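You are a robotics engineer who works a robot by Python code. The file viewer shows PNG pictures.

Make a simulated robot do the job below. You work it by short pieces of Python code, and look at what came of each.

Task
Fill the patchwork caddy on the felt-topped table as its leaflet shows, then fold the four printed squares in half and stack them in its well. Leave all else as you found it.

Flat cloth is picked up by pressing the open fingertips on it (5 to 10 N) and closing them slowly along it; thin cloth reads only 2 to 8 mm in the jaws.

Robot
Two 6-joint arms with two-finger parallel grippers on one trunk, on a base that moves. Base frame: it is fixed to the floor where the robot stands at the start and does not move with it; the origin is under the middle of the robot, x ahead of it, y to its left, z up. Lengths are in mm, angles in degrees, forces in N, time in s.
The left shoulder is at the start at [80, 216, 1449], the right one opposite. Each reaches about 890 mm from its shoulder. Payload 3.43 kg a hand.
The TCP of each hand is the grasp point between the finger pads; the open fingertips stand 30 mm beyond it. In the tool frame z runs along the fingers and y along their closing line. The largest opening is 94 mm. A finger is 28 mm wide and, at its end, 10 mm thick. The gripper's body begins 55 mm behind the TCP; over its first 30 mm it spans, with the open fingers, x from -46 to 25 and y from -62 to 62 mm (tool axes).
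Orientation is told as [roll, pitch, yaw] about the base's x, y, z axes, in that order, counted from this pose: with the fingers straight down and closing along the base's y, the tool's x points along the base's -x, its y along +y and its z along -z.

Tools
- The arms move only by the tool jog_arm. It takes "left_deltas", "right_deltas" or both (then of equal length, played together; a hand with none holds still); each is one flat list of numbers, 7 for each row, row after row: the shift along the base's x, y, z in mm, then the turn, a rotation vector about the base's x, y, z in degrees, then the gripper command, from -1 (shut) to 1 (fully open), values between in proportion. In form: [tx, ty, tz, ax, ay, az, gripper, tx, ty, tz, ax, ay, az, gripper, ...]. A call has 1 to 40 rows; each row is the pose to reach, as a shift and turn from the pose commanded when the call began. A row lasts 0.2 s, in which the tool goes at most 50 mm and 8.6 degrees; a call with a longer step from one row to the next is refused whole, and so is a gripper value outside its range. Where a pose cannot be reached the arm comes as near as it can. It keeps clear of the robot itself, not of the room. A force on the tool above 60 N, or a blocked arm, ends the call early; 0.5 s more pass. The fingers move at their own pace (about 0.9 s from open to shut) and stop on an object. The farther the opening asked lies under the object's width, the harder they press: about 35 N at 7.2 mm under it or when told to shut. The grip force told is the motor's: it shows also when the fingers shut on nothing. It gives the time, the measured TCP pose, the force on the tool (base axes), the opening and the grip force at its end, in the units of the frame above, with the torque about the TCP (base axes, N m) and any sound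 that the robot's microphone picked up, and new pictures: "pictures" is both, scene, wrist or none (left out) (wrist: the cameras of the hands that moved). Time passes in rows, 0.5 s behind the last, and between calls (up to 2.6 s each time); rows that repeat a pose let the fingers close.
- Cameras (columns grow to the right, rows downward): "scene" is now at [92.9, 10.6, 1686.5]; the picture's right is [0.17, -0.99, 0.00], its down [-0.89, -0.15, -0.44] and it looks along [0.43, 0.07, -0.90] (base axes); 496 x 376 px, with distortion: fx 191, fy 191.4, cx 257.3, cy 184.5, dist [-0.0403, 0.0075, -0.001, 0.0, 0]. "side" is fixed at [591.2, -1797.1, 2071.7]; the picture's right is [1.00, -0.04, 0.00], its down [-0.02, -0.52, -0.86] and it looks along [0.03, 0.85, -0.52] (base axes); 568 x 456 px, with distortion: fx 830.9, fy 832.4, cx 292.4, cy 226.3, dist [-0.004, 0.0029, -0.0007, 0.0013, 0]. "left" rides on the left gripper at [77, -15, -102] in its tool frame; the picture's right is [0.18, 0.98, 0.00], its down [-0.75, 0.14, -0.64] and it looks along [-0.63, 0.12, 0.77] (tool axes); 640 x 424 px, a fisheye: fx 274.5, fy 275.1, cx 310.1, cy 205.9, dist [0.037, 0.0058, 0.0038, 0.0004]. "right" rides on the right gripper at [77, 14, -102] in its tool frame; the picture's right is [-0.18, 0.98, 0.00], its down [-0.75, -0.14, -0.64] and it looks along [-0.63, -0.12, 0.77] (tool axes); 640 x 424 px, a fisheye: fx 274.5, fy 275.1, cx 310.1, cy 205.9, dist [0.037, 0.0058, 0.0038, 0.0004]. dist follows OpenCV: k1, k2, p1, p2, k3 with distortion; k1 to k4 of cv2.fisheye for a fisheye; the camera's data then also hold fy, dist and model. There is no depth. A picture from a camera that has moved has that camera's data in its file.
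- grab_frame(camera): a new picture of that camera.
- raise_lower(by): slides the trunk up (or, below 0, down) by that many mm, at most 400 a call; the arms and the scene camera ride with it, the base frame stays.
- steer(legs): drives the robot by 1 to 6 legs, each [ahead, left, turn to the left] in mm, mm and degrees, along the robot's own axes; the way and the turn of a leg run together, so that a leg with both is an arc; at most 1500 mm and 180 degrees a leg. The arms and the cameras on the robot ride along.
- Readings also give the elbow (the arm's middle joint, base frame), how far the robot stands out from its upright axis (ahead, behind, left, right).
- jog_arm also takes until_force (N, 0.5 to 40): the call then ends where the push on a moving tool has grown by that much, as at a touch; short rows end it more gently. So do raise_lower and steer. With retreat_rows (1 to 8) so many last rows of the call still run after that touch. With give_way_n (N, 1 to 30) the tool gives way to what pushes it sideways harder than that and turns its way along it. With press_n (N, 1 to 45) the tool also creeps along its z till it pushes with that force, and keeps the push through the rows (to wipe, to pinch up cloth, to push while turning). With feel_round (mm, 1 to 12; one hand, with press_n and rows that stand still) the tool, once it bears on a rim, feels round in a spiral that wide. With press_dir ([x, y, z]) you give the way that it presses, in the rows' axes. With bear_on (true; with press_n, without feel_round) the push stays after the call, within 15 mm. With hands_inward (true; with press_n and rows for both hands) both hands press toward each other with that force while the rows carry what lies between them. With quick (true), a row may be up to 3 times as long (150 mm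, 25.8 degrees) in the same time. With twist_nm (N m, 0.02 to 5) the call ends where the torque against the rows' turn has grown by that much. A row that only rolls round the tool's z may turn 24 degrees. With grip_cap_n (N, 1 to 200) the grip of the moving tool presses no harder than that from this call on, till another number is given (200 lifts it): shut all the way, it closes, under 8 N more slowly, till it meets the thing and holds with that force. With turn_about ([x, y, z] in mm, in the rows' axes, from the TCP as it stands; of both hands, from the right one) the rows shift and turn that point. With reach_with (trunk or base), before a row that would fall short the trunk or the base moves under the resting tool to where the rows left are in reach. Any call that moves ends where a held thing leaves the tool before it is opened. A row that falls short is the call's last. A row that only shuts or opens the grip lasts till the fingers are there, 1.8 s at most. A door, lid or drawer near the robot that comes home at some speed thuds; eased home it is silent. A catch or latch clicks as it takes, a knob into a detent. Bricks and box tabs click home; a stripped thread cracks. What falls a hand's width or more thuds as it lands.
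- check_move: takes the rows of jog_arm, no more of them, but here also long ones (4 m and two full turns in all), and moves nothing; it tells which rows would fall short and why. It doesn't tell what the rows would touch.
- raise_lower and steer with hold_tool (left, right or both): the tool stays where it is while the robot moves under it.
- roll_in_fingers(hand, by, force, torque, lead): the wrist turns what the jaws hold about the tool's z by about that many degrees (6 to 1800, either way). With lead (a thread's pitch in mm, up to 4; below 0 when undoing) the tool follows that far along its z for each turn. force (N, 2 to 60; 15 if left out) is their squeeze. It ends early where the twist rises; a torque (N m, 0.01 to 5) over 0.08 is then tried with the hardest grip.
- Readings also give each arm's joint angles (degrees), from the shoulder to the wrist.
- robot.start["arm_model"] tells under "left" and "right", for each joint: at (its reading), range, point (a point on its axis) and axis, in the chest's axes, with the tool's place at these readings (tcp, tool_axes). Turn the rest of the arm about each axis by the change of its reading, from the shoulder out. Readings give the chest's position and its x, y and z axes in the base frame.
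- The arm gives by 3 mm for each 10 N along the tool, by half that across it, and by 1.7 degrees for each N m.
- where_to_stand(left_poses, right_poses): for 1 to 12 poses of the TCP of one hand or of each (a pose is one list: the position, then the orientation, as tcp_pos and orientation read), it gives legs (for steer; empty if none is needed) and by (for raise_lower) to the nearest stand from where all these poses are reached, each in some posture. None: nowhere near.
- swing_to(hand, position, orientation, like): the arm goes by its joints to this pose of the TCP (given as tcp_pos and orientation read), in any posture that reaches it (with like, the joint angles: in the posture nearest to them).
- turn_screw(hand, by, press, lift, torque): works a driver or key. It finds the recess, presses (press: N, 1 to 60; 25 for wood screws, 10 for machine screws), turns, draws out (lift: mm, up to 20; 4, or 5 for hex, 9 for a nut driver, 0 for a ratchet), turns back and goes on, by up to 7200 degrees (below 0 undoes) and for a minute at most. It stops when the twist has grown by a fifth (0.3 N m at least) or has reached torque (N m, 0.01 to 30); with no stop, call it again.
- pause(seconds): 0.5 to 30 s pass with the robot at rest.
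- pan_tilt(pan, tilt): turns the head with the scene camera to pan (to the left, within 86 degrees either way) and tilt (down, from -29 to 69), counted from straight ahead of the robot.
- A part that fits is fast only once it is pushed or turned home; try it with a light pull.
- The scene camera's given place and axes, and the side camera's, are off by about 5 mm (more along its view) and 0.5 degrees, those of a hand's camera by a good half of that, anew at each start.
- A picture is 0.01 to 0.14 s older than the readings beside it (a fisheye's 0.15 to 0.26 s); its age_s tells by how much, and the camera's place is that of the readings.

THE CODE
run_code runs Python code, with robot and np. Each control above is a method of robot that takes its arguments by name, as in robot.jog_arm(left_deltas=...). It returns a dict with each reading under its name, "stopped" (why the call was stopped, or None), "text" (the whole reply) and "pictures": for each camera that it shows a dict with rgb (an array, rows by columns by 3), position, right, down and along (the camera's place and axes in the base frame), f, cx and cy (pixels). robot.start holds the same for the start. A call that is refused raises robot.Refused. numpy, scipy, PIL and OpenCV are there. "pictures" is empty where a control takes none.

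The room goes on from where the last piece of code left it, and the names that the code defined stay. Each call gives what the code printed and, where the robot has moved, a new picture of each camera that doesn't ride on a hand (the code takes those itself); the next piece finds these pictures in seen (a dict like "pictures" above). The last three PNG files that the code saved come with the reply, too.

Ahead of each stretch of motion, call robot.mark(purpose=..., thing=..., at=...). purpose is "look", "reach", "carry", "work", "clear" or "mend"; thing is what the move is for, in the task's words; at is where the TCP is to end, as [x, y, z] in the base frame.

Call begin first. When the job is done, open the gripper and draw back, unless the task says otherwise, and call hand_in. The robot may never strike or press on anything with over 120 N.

Request:
begin()

```text
The code runs in /workdir/runs/start0.
clock: 0.0
left_tcp_pos: [425.3, 398.6, 959.5]
left_orientation: [0.0, -0.1, 0.1]
left_force: [0.0, 0.0, 0.0]
left_moment: [0.0, 0.0, 0.0]
left_finger_gap: 94.0
left_finger_force: 0.1
left_joint angles: [27.9, 6.6, 0.0, 103.0, 0.0, -109.5, -27.8]
left_elbow: [150.0, 253.0, 1093.0]
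right_tcp_pos: [562.7, -392.9, 977.7]
right_orientation: [0.0, 0.0, 0.0]
right_force: [0.0, 0.0, 0.0]
right_moment: [0.0, 0.0, 0.0]
right_finger_gap: 94.0
right_finger_force: 0.1
right_joint angles: [20.2, 26.9, 0.0, 77.1, 0.0, -104.0, -20.2]
right_elbow: [265.0, -284.0, 1142.0]
trunk travel left (down, up): [-780.0, 60.0]
robot x, y, heading: [0.9, 4.7, 0.1]
stands out: [610.0, 330.0, 460.0, 460.0]
chest position: [0.3, 0.0, 1448.6]
chest axes: [[1.0, 0.0, -0.0002], [0.0, 1.0, 0.0], [0.0002, 0.0, 1.0]]
head pan, tilt: [9.6, 64.0]
at 0 s; pictures: scene, side
```

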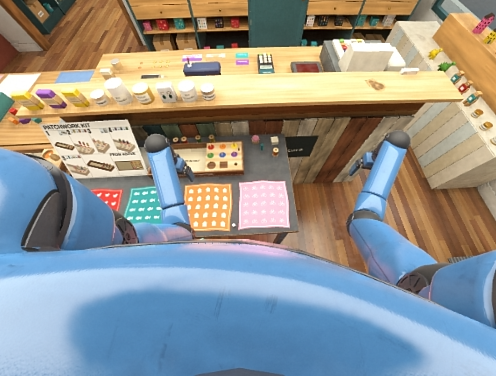

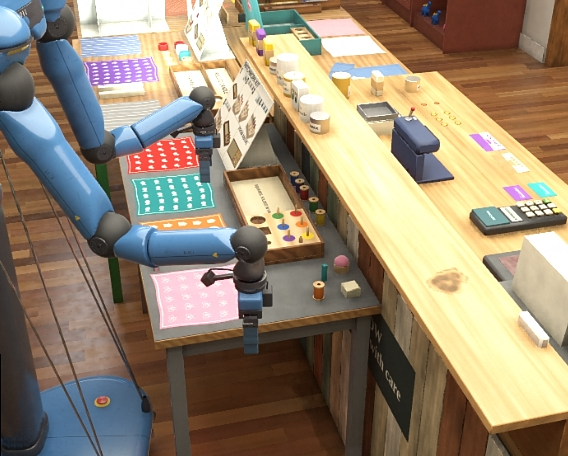

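```python
import numpy as np, cv2
from PIL import Image
print(robot.start.keys())
for k,v in robot.start['pictures'].items():
    print(k,{a:b for a,b in v.items() if a!='rgb'})
P={}
for c in ['scene','side','left','right']:
    r=robot.grab_frame(camera=c)
    P[c]=r['pictures'][c]
    print(c,{a:b for a,b in P[c].items() if a!='rgb'})
def save(p,name,box=None,s=2):
    im=Image.fromarray(p['rgb'] if isinstance(p,dict) else p)
    if box: im=im.crop(box)
    im=im.resize((int(im.width*s),int(im.height*s)),Image.LANCZOS); im.save(name)
save(P['scene'],'a.png',(20,100,320,260),4)
save(P['left'],'b.png',None,2)
save(P['side'],'c.png',(110,40,400,350),4)
print(robot.start['arm_model'])
```

```text
dict_keys(['stopped', 'text', 'clock', 'left_tcp_pos', 'left_orientation', 'left_force', 'left_moment', 'left_finger_gap', 'left_finger_force', 'left_joint angles', 'left_elbow', 'right_tcp_pos', 'right_orientation', 'right_force', 'right_moment', 'right_finger_gap', 'right_finger_force', 'right_joint angles', 'right_elbow', 'trunk travel left (down, up)', 'robot x, y, heading', 'stands out', 'chest position', 'chest axes', 'head pan, tilt', 'pictures', 'arm_model'])
scene {'position': array([  92.9,   10.6, 1686.5]), 'right': array([ 0.1666, -0.986 ,  0.    ]), 'down': array([-0.8865, -0.1498, -0.4379]), 'along': array([ 0.4318,  0.073 , -0.899 ]), 'f': 191.0, 'cx': 257.3, 'cy': 184.5, 'fy': 191.4, 'dist': array([-0.0403,  0.0075, -0.001 ,  0.    ,  0.    ]), 'model': 'radial', 'age_s': 0.039}
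right {'position': array([ 485.7, -379.1, 1079.1]), 'right': array([1.854e-01, 9.826e-01, 5.000e-04]), 'down': array([ 0.7529, -0.1424,  0.6425]), 'along': array([ 0.6314, -0.1187, -0.7663]), 'f': 274.5, 'cx': 310.1, 'cy': 205.9, 'fy': 275.1, 'dist': array([0.037 , 0.0058, 0.0038, 0.0004]), 'model': 'fisheye', 'age_s': 0.206}
left {'position': array([ 347.8,  383.5, 1061.1]), 'right': array([-1.844e-01,  9.829e-01,  3.000e-04]), 'down': array([0.7523, 0.1409, 0.6435]), 'along': array([ 0.6324,  0.1188, -0.7654]), 'f': 274.5, 'cx': 310.1, 'cy': 205.9, 'fy': 275.1, 'dist': array([0.037 , 0.0058, 0.0038, 0.0004]), 'model': 'fisheye', 'age_s': 0.206}
side {'position': array([  591.2, -1797.1,  2071.7]), 'right': array([ 0.9993, -0.0373,  0.    ]), 'down': array([-0.0194, -0.518 , -0.8552]), 'along': array([ 0.0319,  0.8546, -0.5183]), 'f': 830.9, 'cx': 292.4, 'cy': 226.3, 'fy': 832.4, 'dist': array([-0.004 ,  0.0029, -0.0007,  0.0013,  0.    ]), 'model': 'radial', 'age_s': 0.073}
scene {'position': array([  92.9,   10.6, 1686.5]), 'right': array([ 0.1666, -0.986 ,  0.    ]), 'down': array([-0.8865, -0.1498, -0.4379]), 'along': array([ 0.4318,  0.073 , -0.899 ]), 'f': 191.0, 'cx': 257.3, 'cy': 184.5, 'fy': 191.4, 'dist': array([-0.0403,  0.0075, -0.001 ,  0.    ,  0.    ]), 'model': 'radial', 'age_s': 0.039}
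side {'position': array([  591.2, -1797.1,  2071.7]), 'right': array([ 0.9993, -0.0373,  0.    ]), 'down': array([-0.0194, -0.518 , -0.8552]), 'along': array([ 0.0319,  0.8546, -0.5183]), 'f': 830.9, 'cx': 292.4, 'cy': 226.3, 'fy': 832.4, 'dist': array([-0.004 ,  0.0029, -0.0007,  0.0013,  0.    ]), 'model': 'radial', 'age_s': 0.073}
left {'position': array([ 347.8,  383.5, 1061.1]), 'right': array([-1.844e-01,  9.829e-01,  3.000e-04]), 'down': array([0.7523, 0.1409, 0.6435]), 'along': array([ 0.6324,  0.1188, -0.7654]), 'f': 274.5, 'cx': 310.1, 'cy': 205.9, 'fy': 275.1, 'dist': array([0.037 , 0.0058, 0.0038, 0.0004]), 'model': 'fisheye', 'age_s': 0.206}
right {'position': array([ 485.7, -379.1, 1079.1]), 'right': array([1.854e-01, 9.826e-01, 5.000e-04]), 'down': array([ 0.7529, -0.1424,  0.6425]), 'along': array([ 0.6314, -0.1187, -0.7663]), 'f': 274.5, 'cx': 310.1, 'cy': 205.9, 'fy': 275.1, 'dist': array([0.037 , 0.0058, 0.0038, 0.0004]), 'model': 'fisheye', 'age_s': 0.206}
{'left': {'at': [27.95, 6.64, 0.0, 102.97, 0.03, -109.52, -27.81], 'range': [[-107.0, 107.0], [-66.0, 124.0], [0.0, 0.0], [2.0, 147.0], [-164.0, 164.0], [-115.0, 115.0], [-172.0, 172.0]], 'point': [[79.7, 215.6, 102.1], [79.7, 215.6, 0.2], [90.8, 221.5, -107.8], [149.3, 252.5, -355.5], [244.8, 303.2, -356.2], [424.5, 398.5, -283.7], [424.6, 398.5, -353.7]], 'axis': [[-0.0002, 0.0, 1.0], [0.4687, -0.8834, 0.0001], [0.0, 0.0, 0.0], [0.4687, -0.8834, 0.0001], [-0.8321, -0.4415, -0.3358], [0.4685, -0.8835, 0.0007], [-0.002, -0.0003, 1.0]], 'slides': [False, False, False, False, False, False, False], 'tcp': [424.9, 398.6, -488.7], 'tool_axes': [[-1.0, -0.0022, -0.002], [-0.0022, 1.0, 0.0003], [0.002, 0.0003, -1.0]]}, 'right': {'at': [20.19, 26.87, 0.0, 77.13, 0.03, -103.97, -20.22], 'range': [[-107.0, 107.0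], [-66.0, 124.0], [0.0, 0.0], [2.0, 147.0], [-164.0, 164.0], [-115.0, 115.0], [-172.0, 172.0]], 'point': [[79.7, -215.6, 102.1], [79.7, -215.6, 0.2], [125.8, -232.6, -96.8], [264.5, -283.6, -306.3], [365.4, -320.7, -317.6], [562.1, -393.0, -265.4], [562.1, -393.0, -335.4]], 'axis': [[0.0002, 0.0, -1.0], [-0.3451, -0.9386, -0.0001], [0.0, 0.0, 0.0], [-0.3451, -0.9386, -0.0001], [0.9106, -0.3349, 0.242], [-0.345, -0.9386, -0.0006], [0.0008, 0.0003, -1.0]], 'slides': [False, False, False, False, False, False, False], 'tcp': [562.2, -392.9, -470.4], 'tool_axes': [[-1.0, -0.0007, -0.0008], [-0.0007, 1.0, 0.0003], [0.0008, 0.0003, -1.0]]}}
at 0 s; pictures: a.png, b.png, c.png
```

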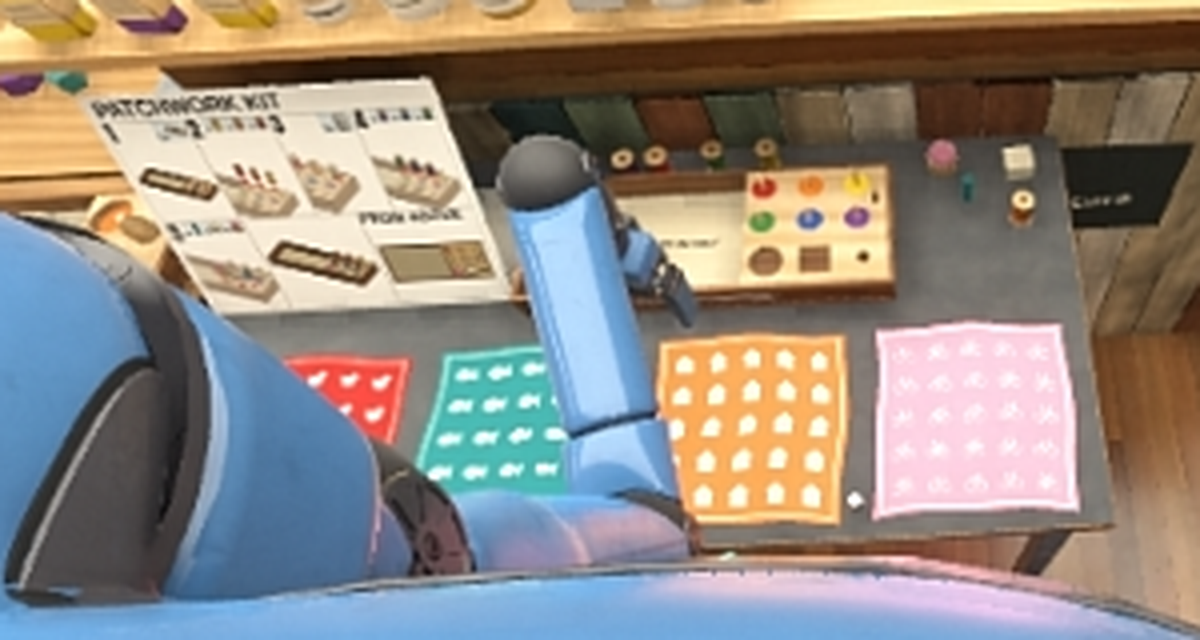

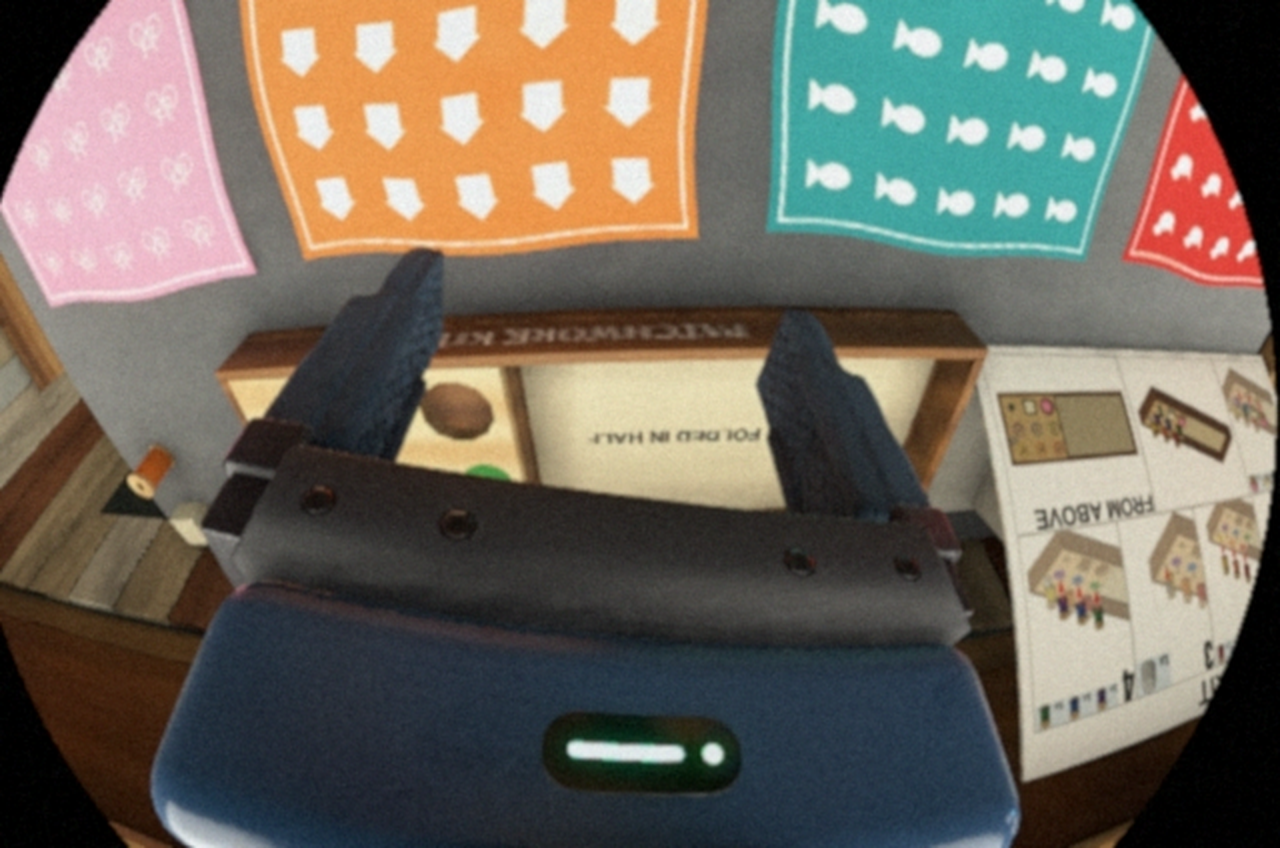

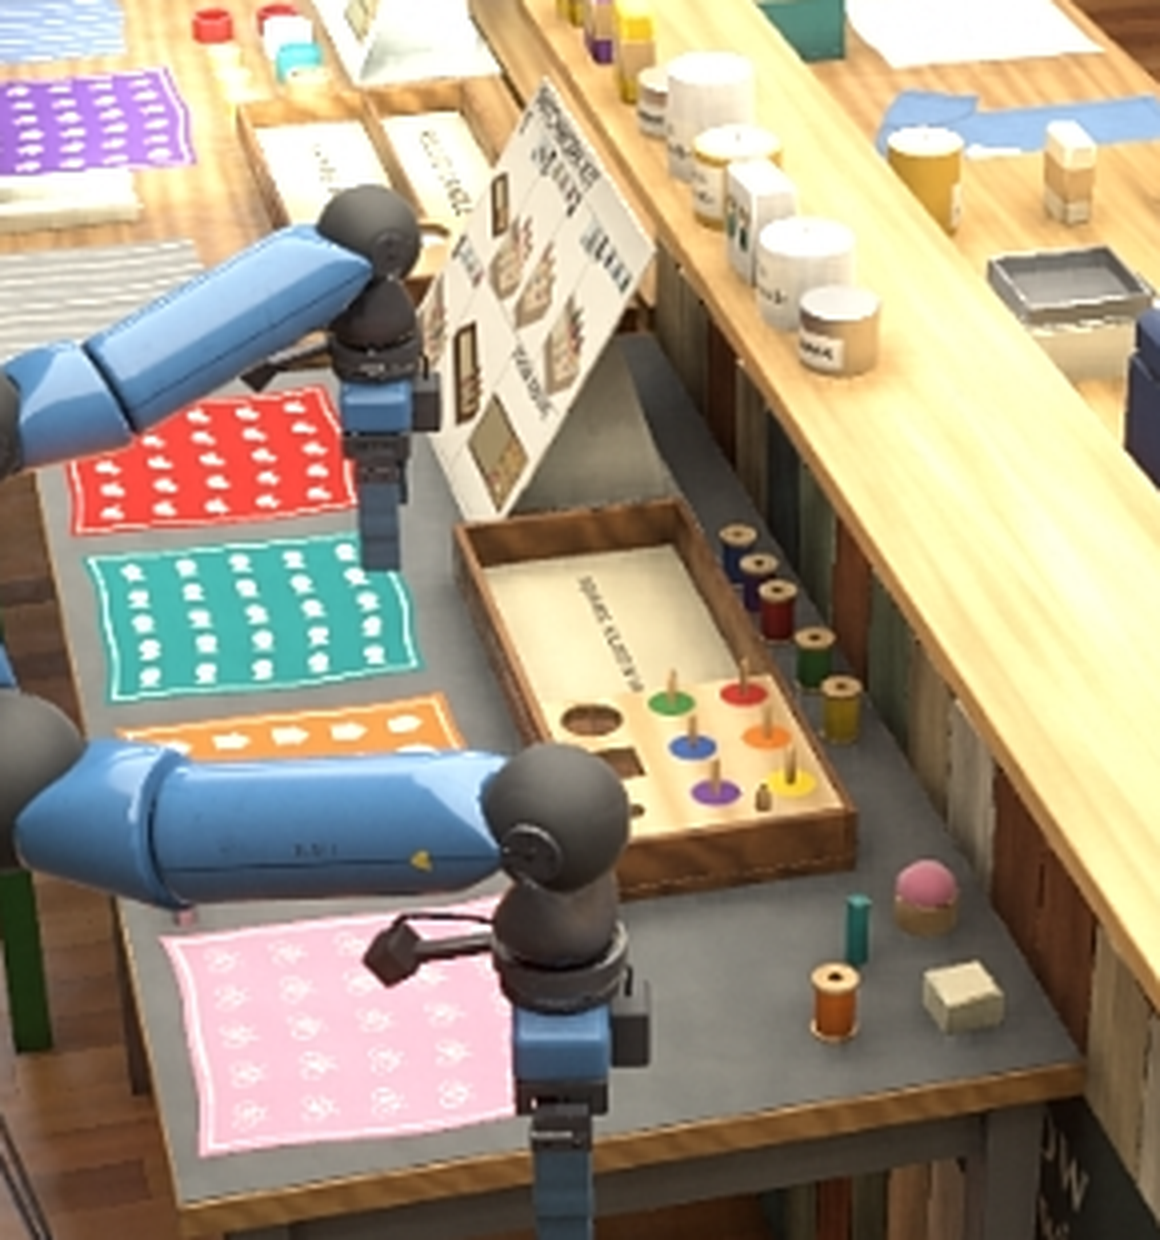

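```python
from scipy.spatial.transform import Rotation as Rot
def cam(p):
    R=np.array([p['right'],p['down'],p['along']],float)
    u,s,vt=np.linalg.svd(R); R=u@vt
    K=np.array([[p['f'],0,p['cx']],[0,p['fy'],p['cy']],[0,0,1.]])
    return R,np.array(p['position'],float),K,np.array(p['dist'],float)
def proj(p,X):
    R,C,K,D=cam(p); X=np.asarray(X,float); sh=X.shape[:-1]
    Y=(X.reshape(-1,3)-C)@R.T
    if p['model']=='fisheye':
        r=np.hypot(Y[:,0],Y[:,1]); th=np.arctan2(r,Y[:,2])
        td=th*(1+D[0]*th**2+D[1]*th**4+D[2]*th**6+D[3]*th**8)
        s=td/np.maximum(r,1e-9); x=Y[:,0]*s; y=Y[:,1]*s
    else:
        a=Y[:,0]/Y[:,2]; b=Y[:,1]/Y[:,2]; r2=a*a+b*b
        k=1+D[0]*r2+D[1]*r2**2+D[4]*r2**3
        x=a*k+2*D[2]*a*b+D[3]*(r2+2*a*a); y=b*k+D[2]*(r2+2*b*b)+2*D[3]*a*b
    return np.stack([K[0,0]*x+K[0,2],K[1,1]*y+K[1,2]],-1).reshape(sh+(2,))
def ray(p,uv):
    R,C,K,D=cam(p); u,v=uv
    if p['model']=='fisheye':
        x=(u-K[0,2])/K[0,0]; y=(v-K[1,2])/K[1,1]; td=np.hypot(x,y); th=td
        for i in range(30): th=td/(1+D[0]*th**2+D[1]*th**4+D[2]*th**6+D[3]*th**8)
        d=np.array([x/max(td,1e-9)*np.sin(th),y/max(td,1e-9)*np.sin(th),np.cos(th)])
    else:
        q=cv2.undistortPoints(np.array([[[u,v]]],float),K,D)[0,0]; d=np.array([q[0],q[1],1.]); d/=np.linalg.norm(d)
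    return C,R.T@d
def onz(p,uv,z):
    C,d=ray(p,uv); return C+d*(z-C[2])/d[2]
def tri(*obs):
    A=np.zeros((3,3)); b=np.zeros(3); rs=[ray(p,uv) for p,uv in obs]
    for C,d in rs:
        M=np.eye(3)-np.outer(d,d); A+=M; b+=M@C
    X=np.linalg.solve(A,b)
    return X,[round(float(np.linalg.norm(np.cross(X-C,d))),1) for C,d in rs]
def avg(c,n=8):
    ps=[robot.grab_frame(camera=c)['pictures'][c] for i in range(n)]
    p=dict(ps[-1]); p['rgb']=np.mean([q['rgb'].astype(float) for q in ps],0).round().astype(np.uint8); return p
def warp(p,O,U,V,w,h):
    i,j=np.meshgrid(np.arange(w),np.arange(h))
    X=np.array(O,float)+i[...,None]*np.array(U,float)+j[...,None]*np.array(V,float)
    m=proj(p,X).astype(np.float32)
    return cv2.remap(p['rgb'],m[...,0],m[...,1],cv2.INTER_CUBIC)
def top(p,z,x0,x1,y0,y1,s=2,grid=50,name=None):
    # x up, y to left
    im=warp(p,[x1,y1,z],[0,-1/s,0],[-1/s,0,0],int((y1-y0)*s),int((x1-x0)*s)).copy()
    if grid:
        ov=im.copy()
        for x in range(int(np.ceil(x0/grid)*grid),int(x1)+1,grid):
            r=int(round((x1-x)*s)); cv2.line(ov,(0,r),(im.shape[1],r),(0,255,255),1); cv2.putText(im,str(x),(2,r-2),0,0.45,(255,255,0),1);cv2.putText(ov,str(x),(2,r-2),0,0.45,(255,255,0),1)
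        for y in range(int(np.ceil(y0/grid)*grid),int(y1)+1,grid):
            c=int(round((y1-y)*s)); cv2.line(ov,(c,0),(c,im.shape[0]),(0,255,255),1); cv2.putText(im,str(y),(c+2,12),0,0.45,(255,255,0),1);cv2.putText(ov,str(y),(c+2,12),0,0.45,(255,255,0),1)
        im=cv2.addWeighted(im,0.7,ov,0.3,0)
    if name: Image.fromarray(im).save(name)
    return im
np.set_printoptions(precision=1,suppress=True)
A0={c:avg(c,10) for c in ['scene','side','left','right']}
def sc(u,v): return (20+(u+.5)/4-.5,100+(v+.5)/4-.5)
def sd(u,v): return (110+(u+.5)/4-.5,40+(v+.5)/4-.5)
def lf(u,v): return ((u+.5)/2-.5,(v+.5)/2-.5)
S,D_,L=A0['scene'],A0['side'],A0['left']
print('pink near right',tri((S,sc(1079,511)),(D_,sd(200,1157))))
print('pink near left',tri((S,sc(873,520)),(D_,sd(160,937))))
print('teal far left',tri((S,sc(445,353)),(L,lf(1087,260))))
print('teal far right',tri((D_,sd(423,668)),(L,lf(768,232))))
print('orange far left',tri((S,sc(660,341)),(D_,sd(445,694)),(L,lf(698,238))))
print('orange far right',tri((S,sc(846,336)),(L,lf(305,259))))
print('table corner',tri((S,sc(1113,525)),(D_,sd(180,1212))))
print('orange spool top',tri((S,sc(1022,201)),(D_,sd(835,977)),(L,lf(141,486))))
print('caddy far right top',tri((S,sc(890,165)),(D_,sd(857,810))))
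print('caddy near left top',tri((D_,sd(453,524)),(L,lf(987,349))))
print('leaflet top right',tri((S,sc(428,76)),(D_,sd(655,240)),(L,lf(1023,781))))
print('leaflet top left',tri((S,sc(78,93)),(D_,sd(546,76))))
print('leaflet bottom right',tri((S,sc(514,299)),(D_,sd(490,540))))
save(S,'a.png',(30,110,160,190),9)
save(L,'b.png',(470,150,640,400),5)
save(A0['right'],'c.png',None,2)
```

```text
pink near right (array([ 325.6, -110.8,  756. ]), [10.5, 10.5])
pink near left (array([273.1, 135.1, 757.9]), [10.1, 10.1])
teal far left (array([405.4, 778.4, 729.4]), [8.1, 8.1])
teal far right (array([437.5, 484.7, 768.4]), [5.0, 5.0])
orange far left (array([457.1, 455.6, 767.2]), [14.9, 9.4, 7.0])
orange far right (array([501.7, 219.7, 784. ]), [6.1, 6.1])
table corner (array([ 317.1, -154.8,  747.4]), [10.8, 10.8])
orange spool top (array([731.3,   9. , 806.7]), [15.1, 9.6, 7.3])
caddy far right top (array([763.2, 209.7, 808.2]), [10.2, 10.2])
caddy near left top (array([455.4, 622.6, 822.7]), [1.6, 1.6])
leaflet top right (array([ 632.1,  709.4, 1031.4]), [12.2, 9.0, 12.2])
leaflet top left (array([ 536.7, 1110. , 1037.3]), [13.0, 13.0])
leaflet bottom right (array([485. , 683.1, 778. ]), [4.8, 4.8])
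at 0 s; pictures: a.png, b.png, c.png
```

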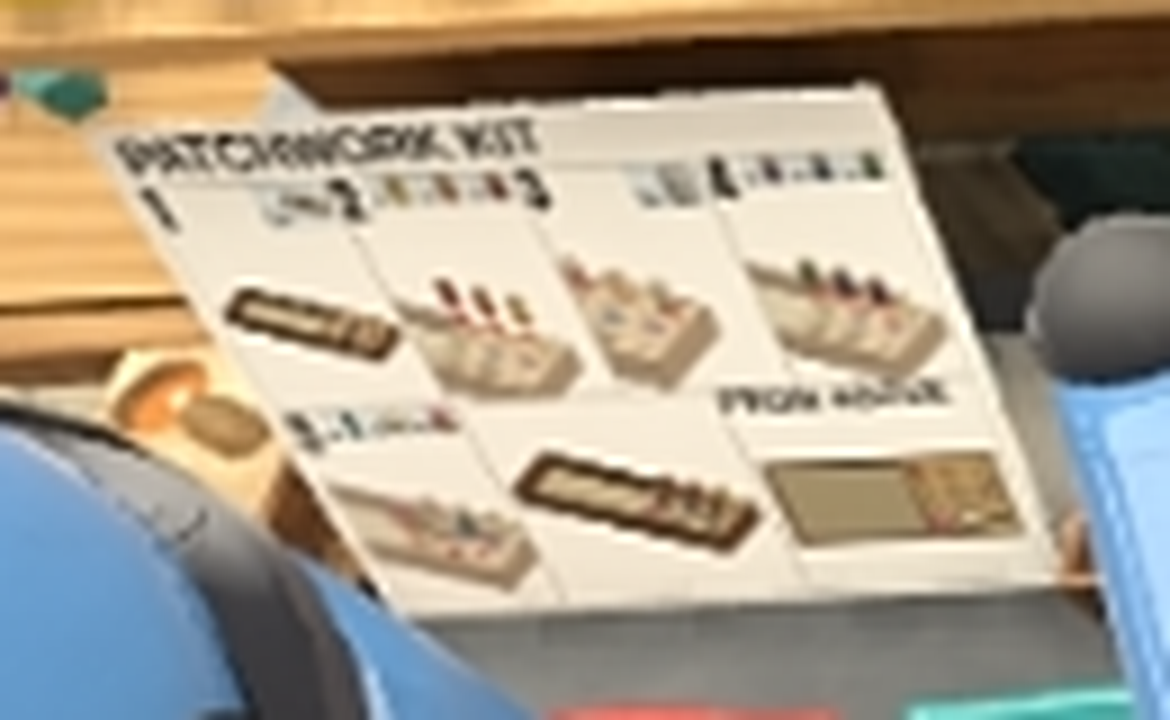

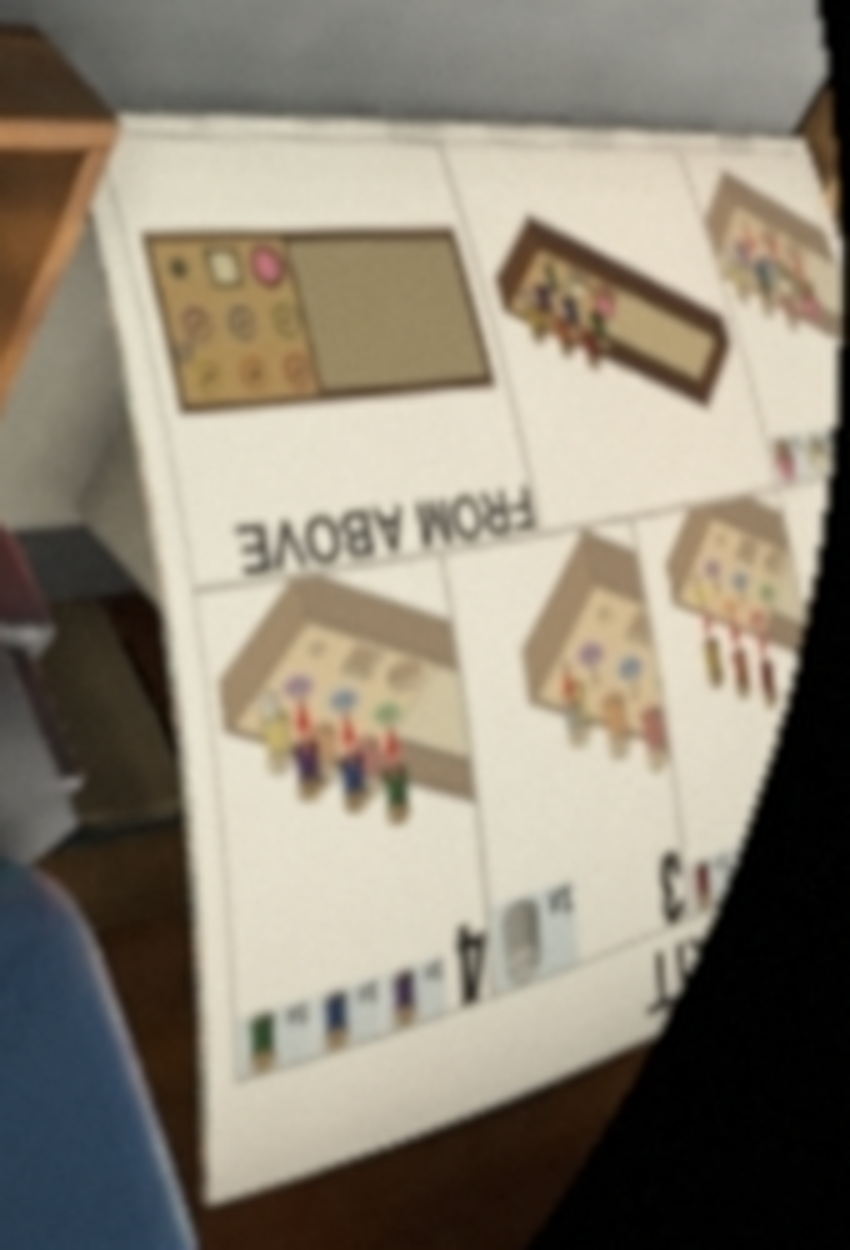

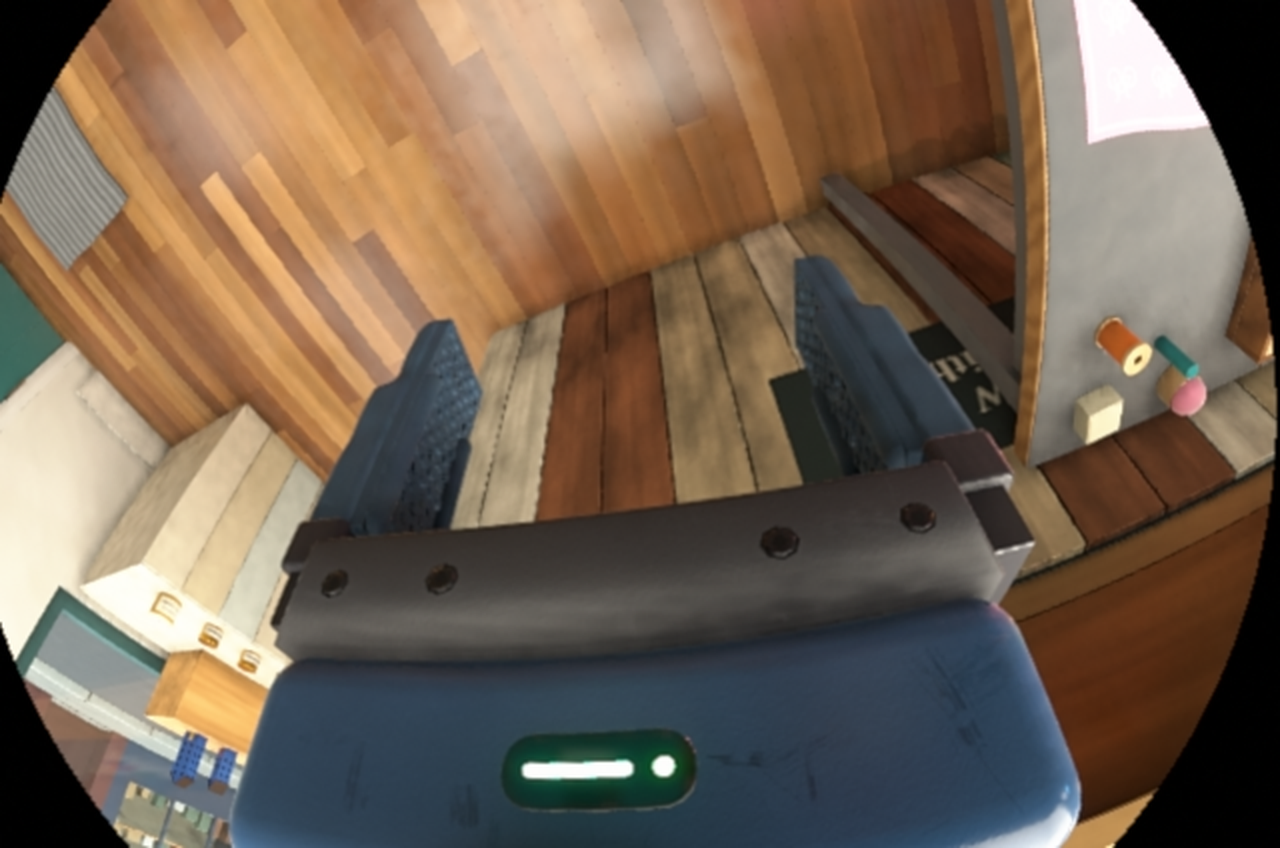

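```python
top(S,760,100,900,-250,1200,0.9,100,'a.png');top(D_,760,100,900,-250,1200,0.9,100,'b.png');top(L,760,100,900,-250,1200,0.9,100,'c.png');
```

```text
at 0 s; pictures: a.png, b.png, c.png
```

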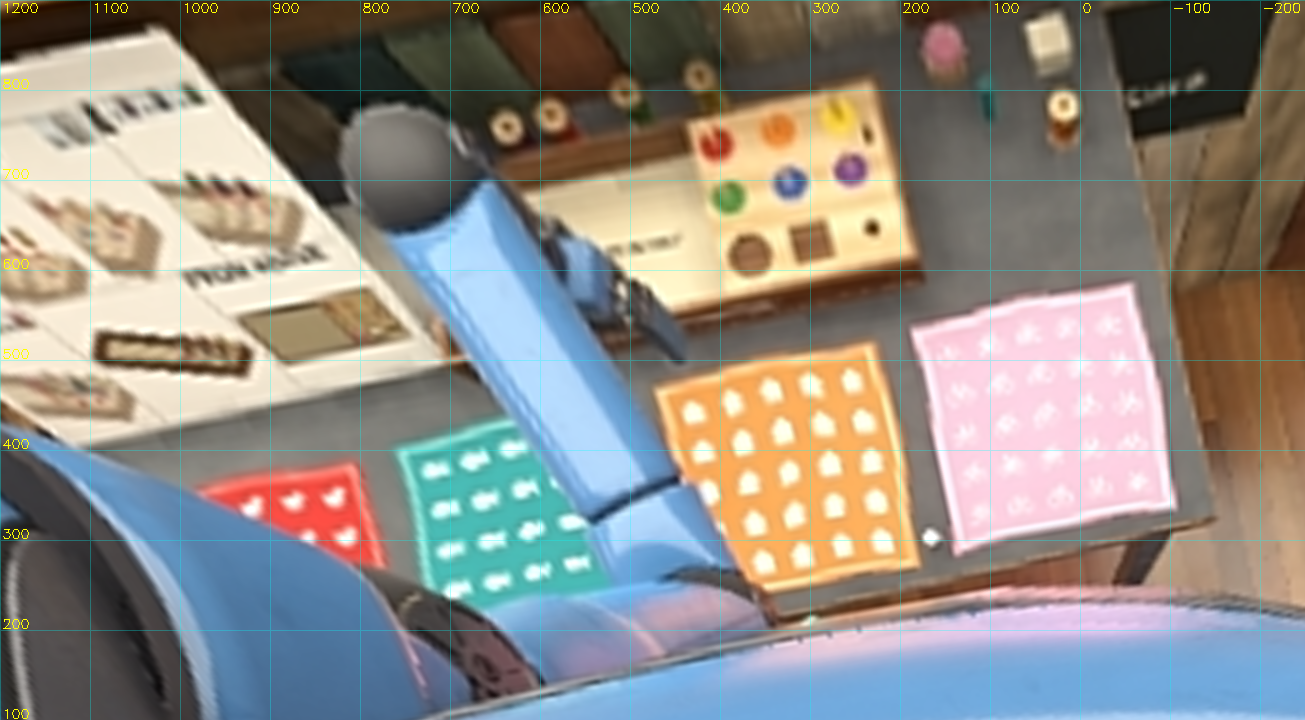

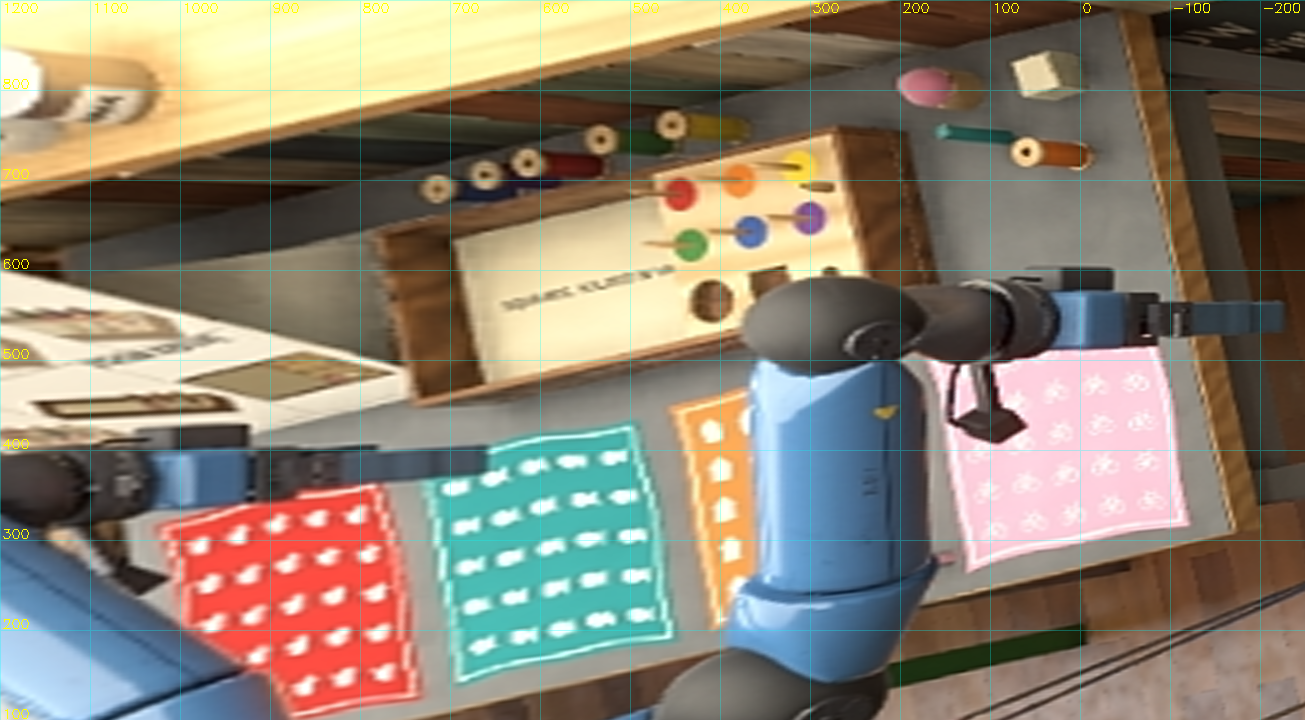

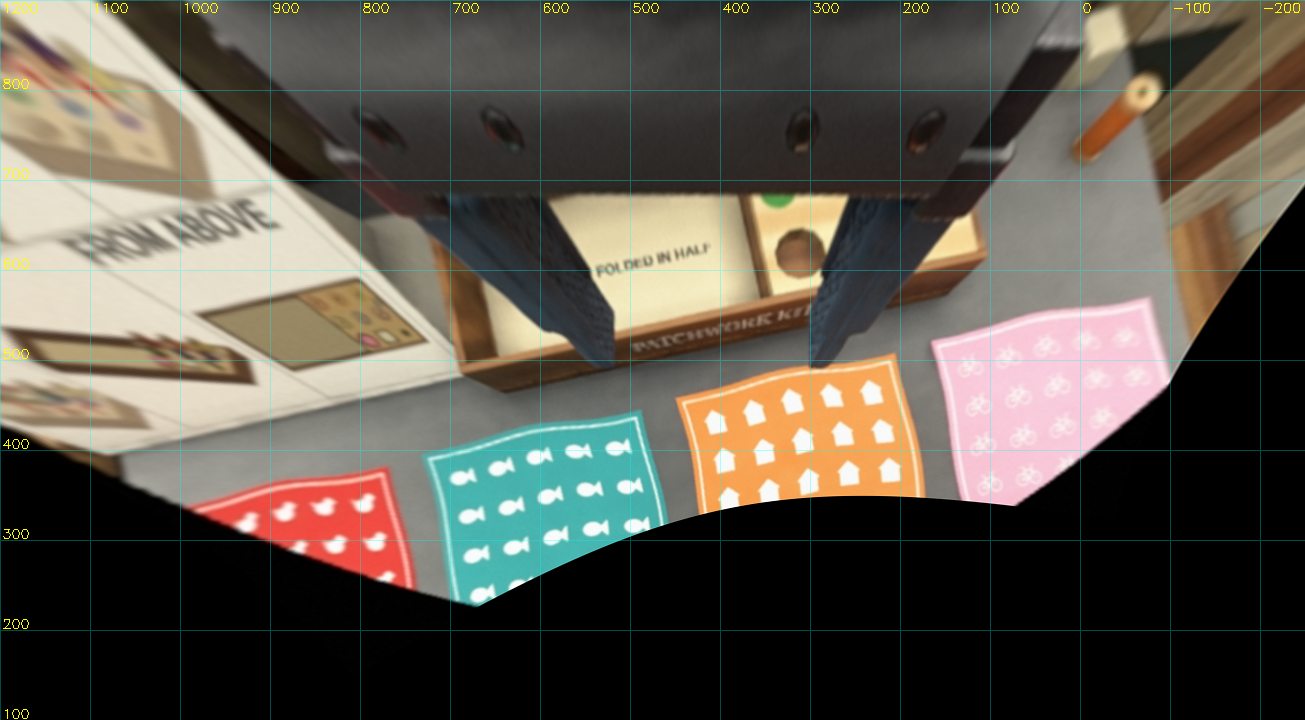

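```python
save(S,'a.png',(0,30,496,260),3)
save(D_,'b.png',None,2.5)
save(S,'c.png',(150,120,310,250),8)
```

```text
at 0 s; pictures: a.png, b.png, c.png
```

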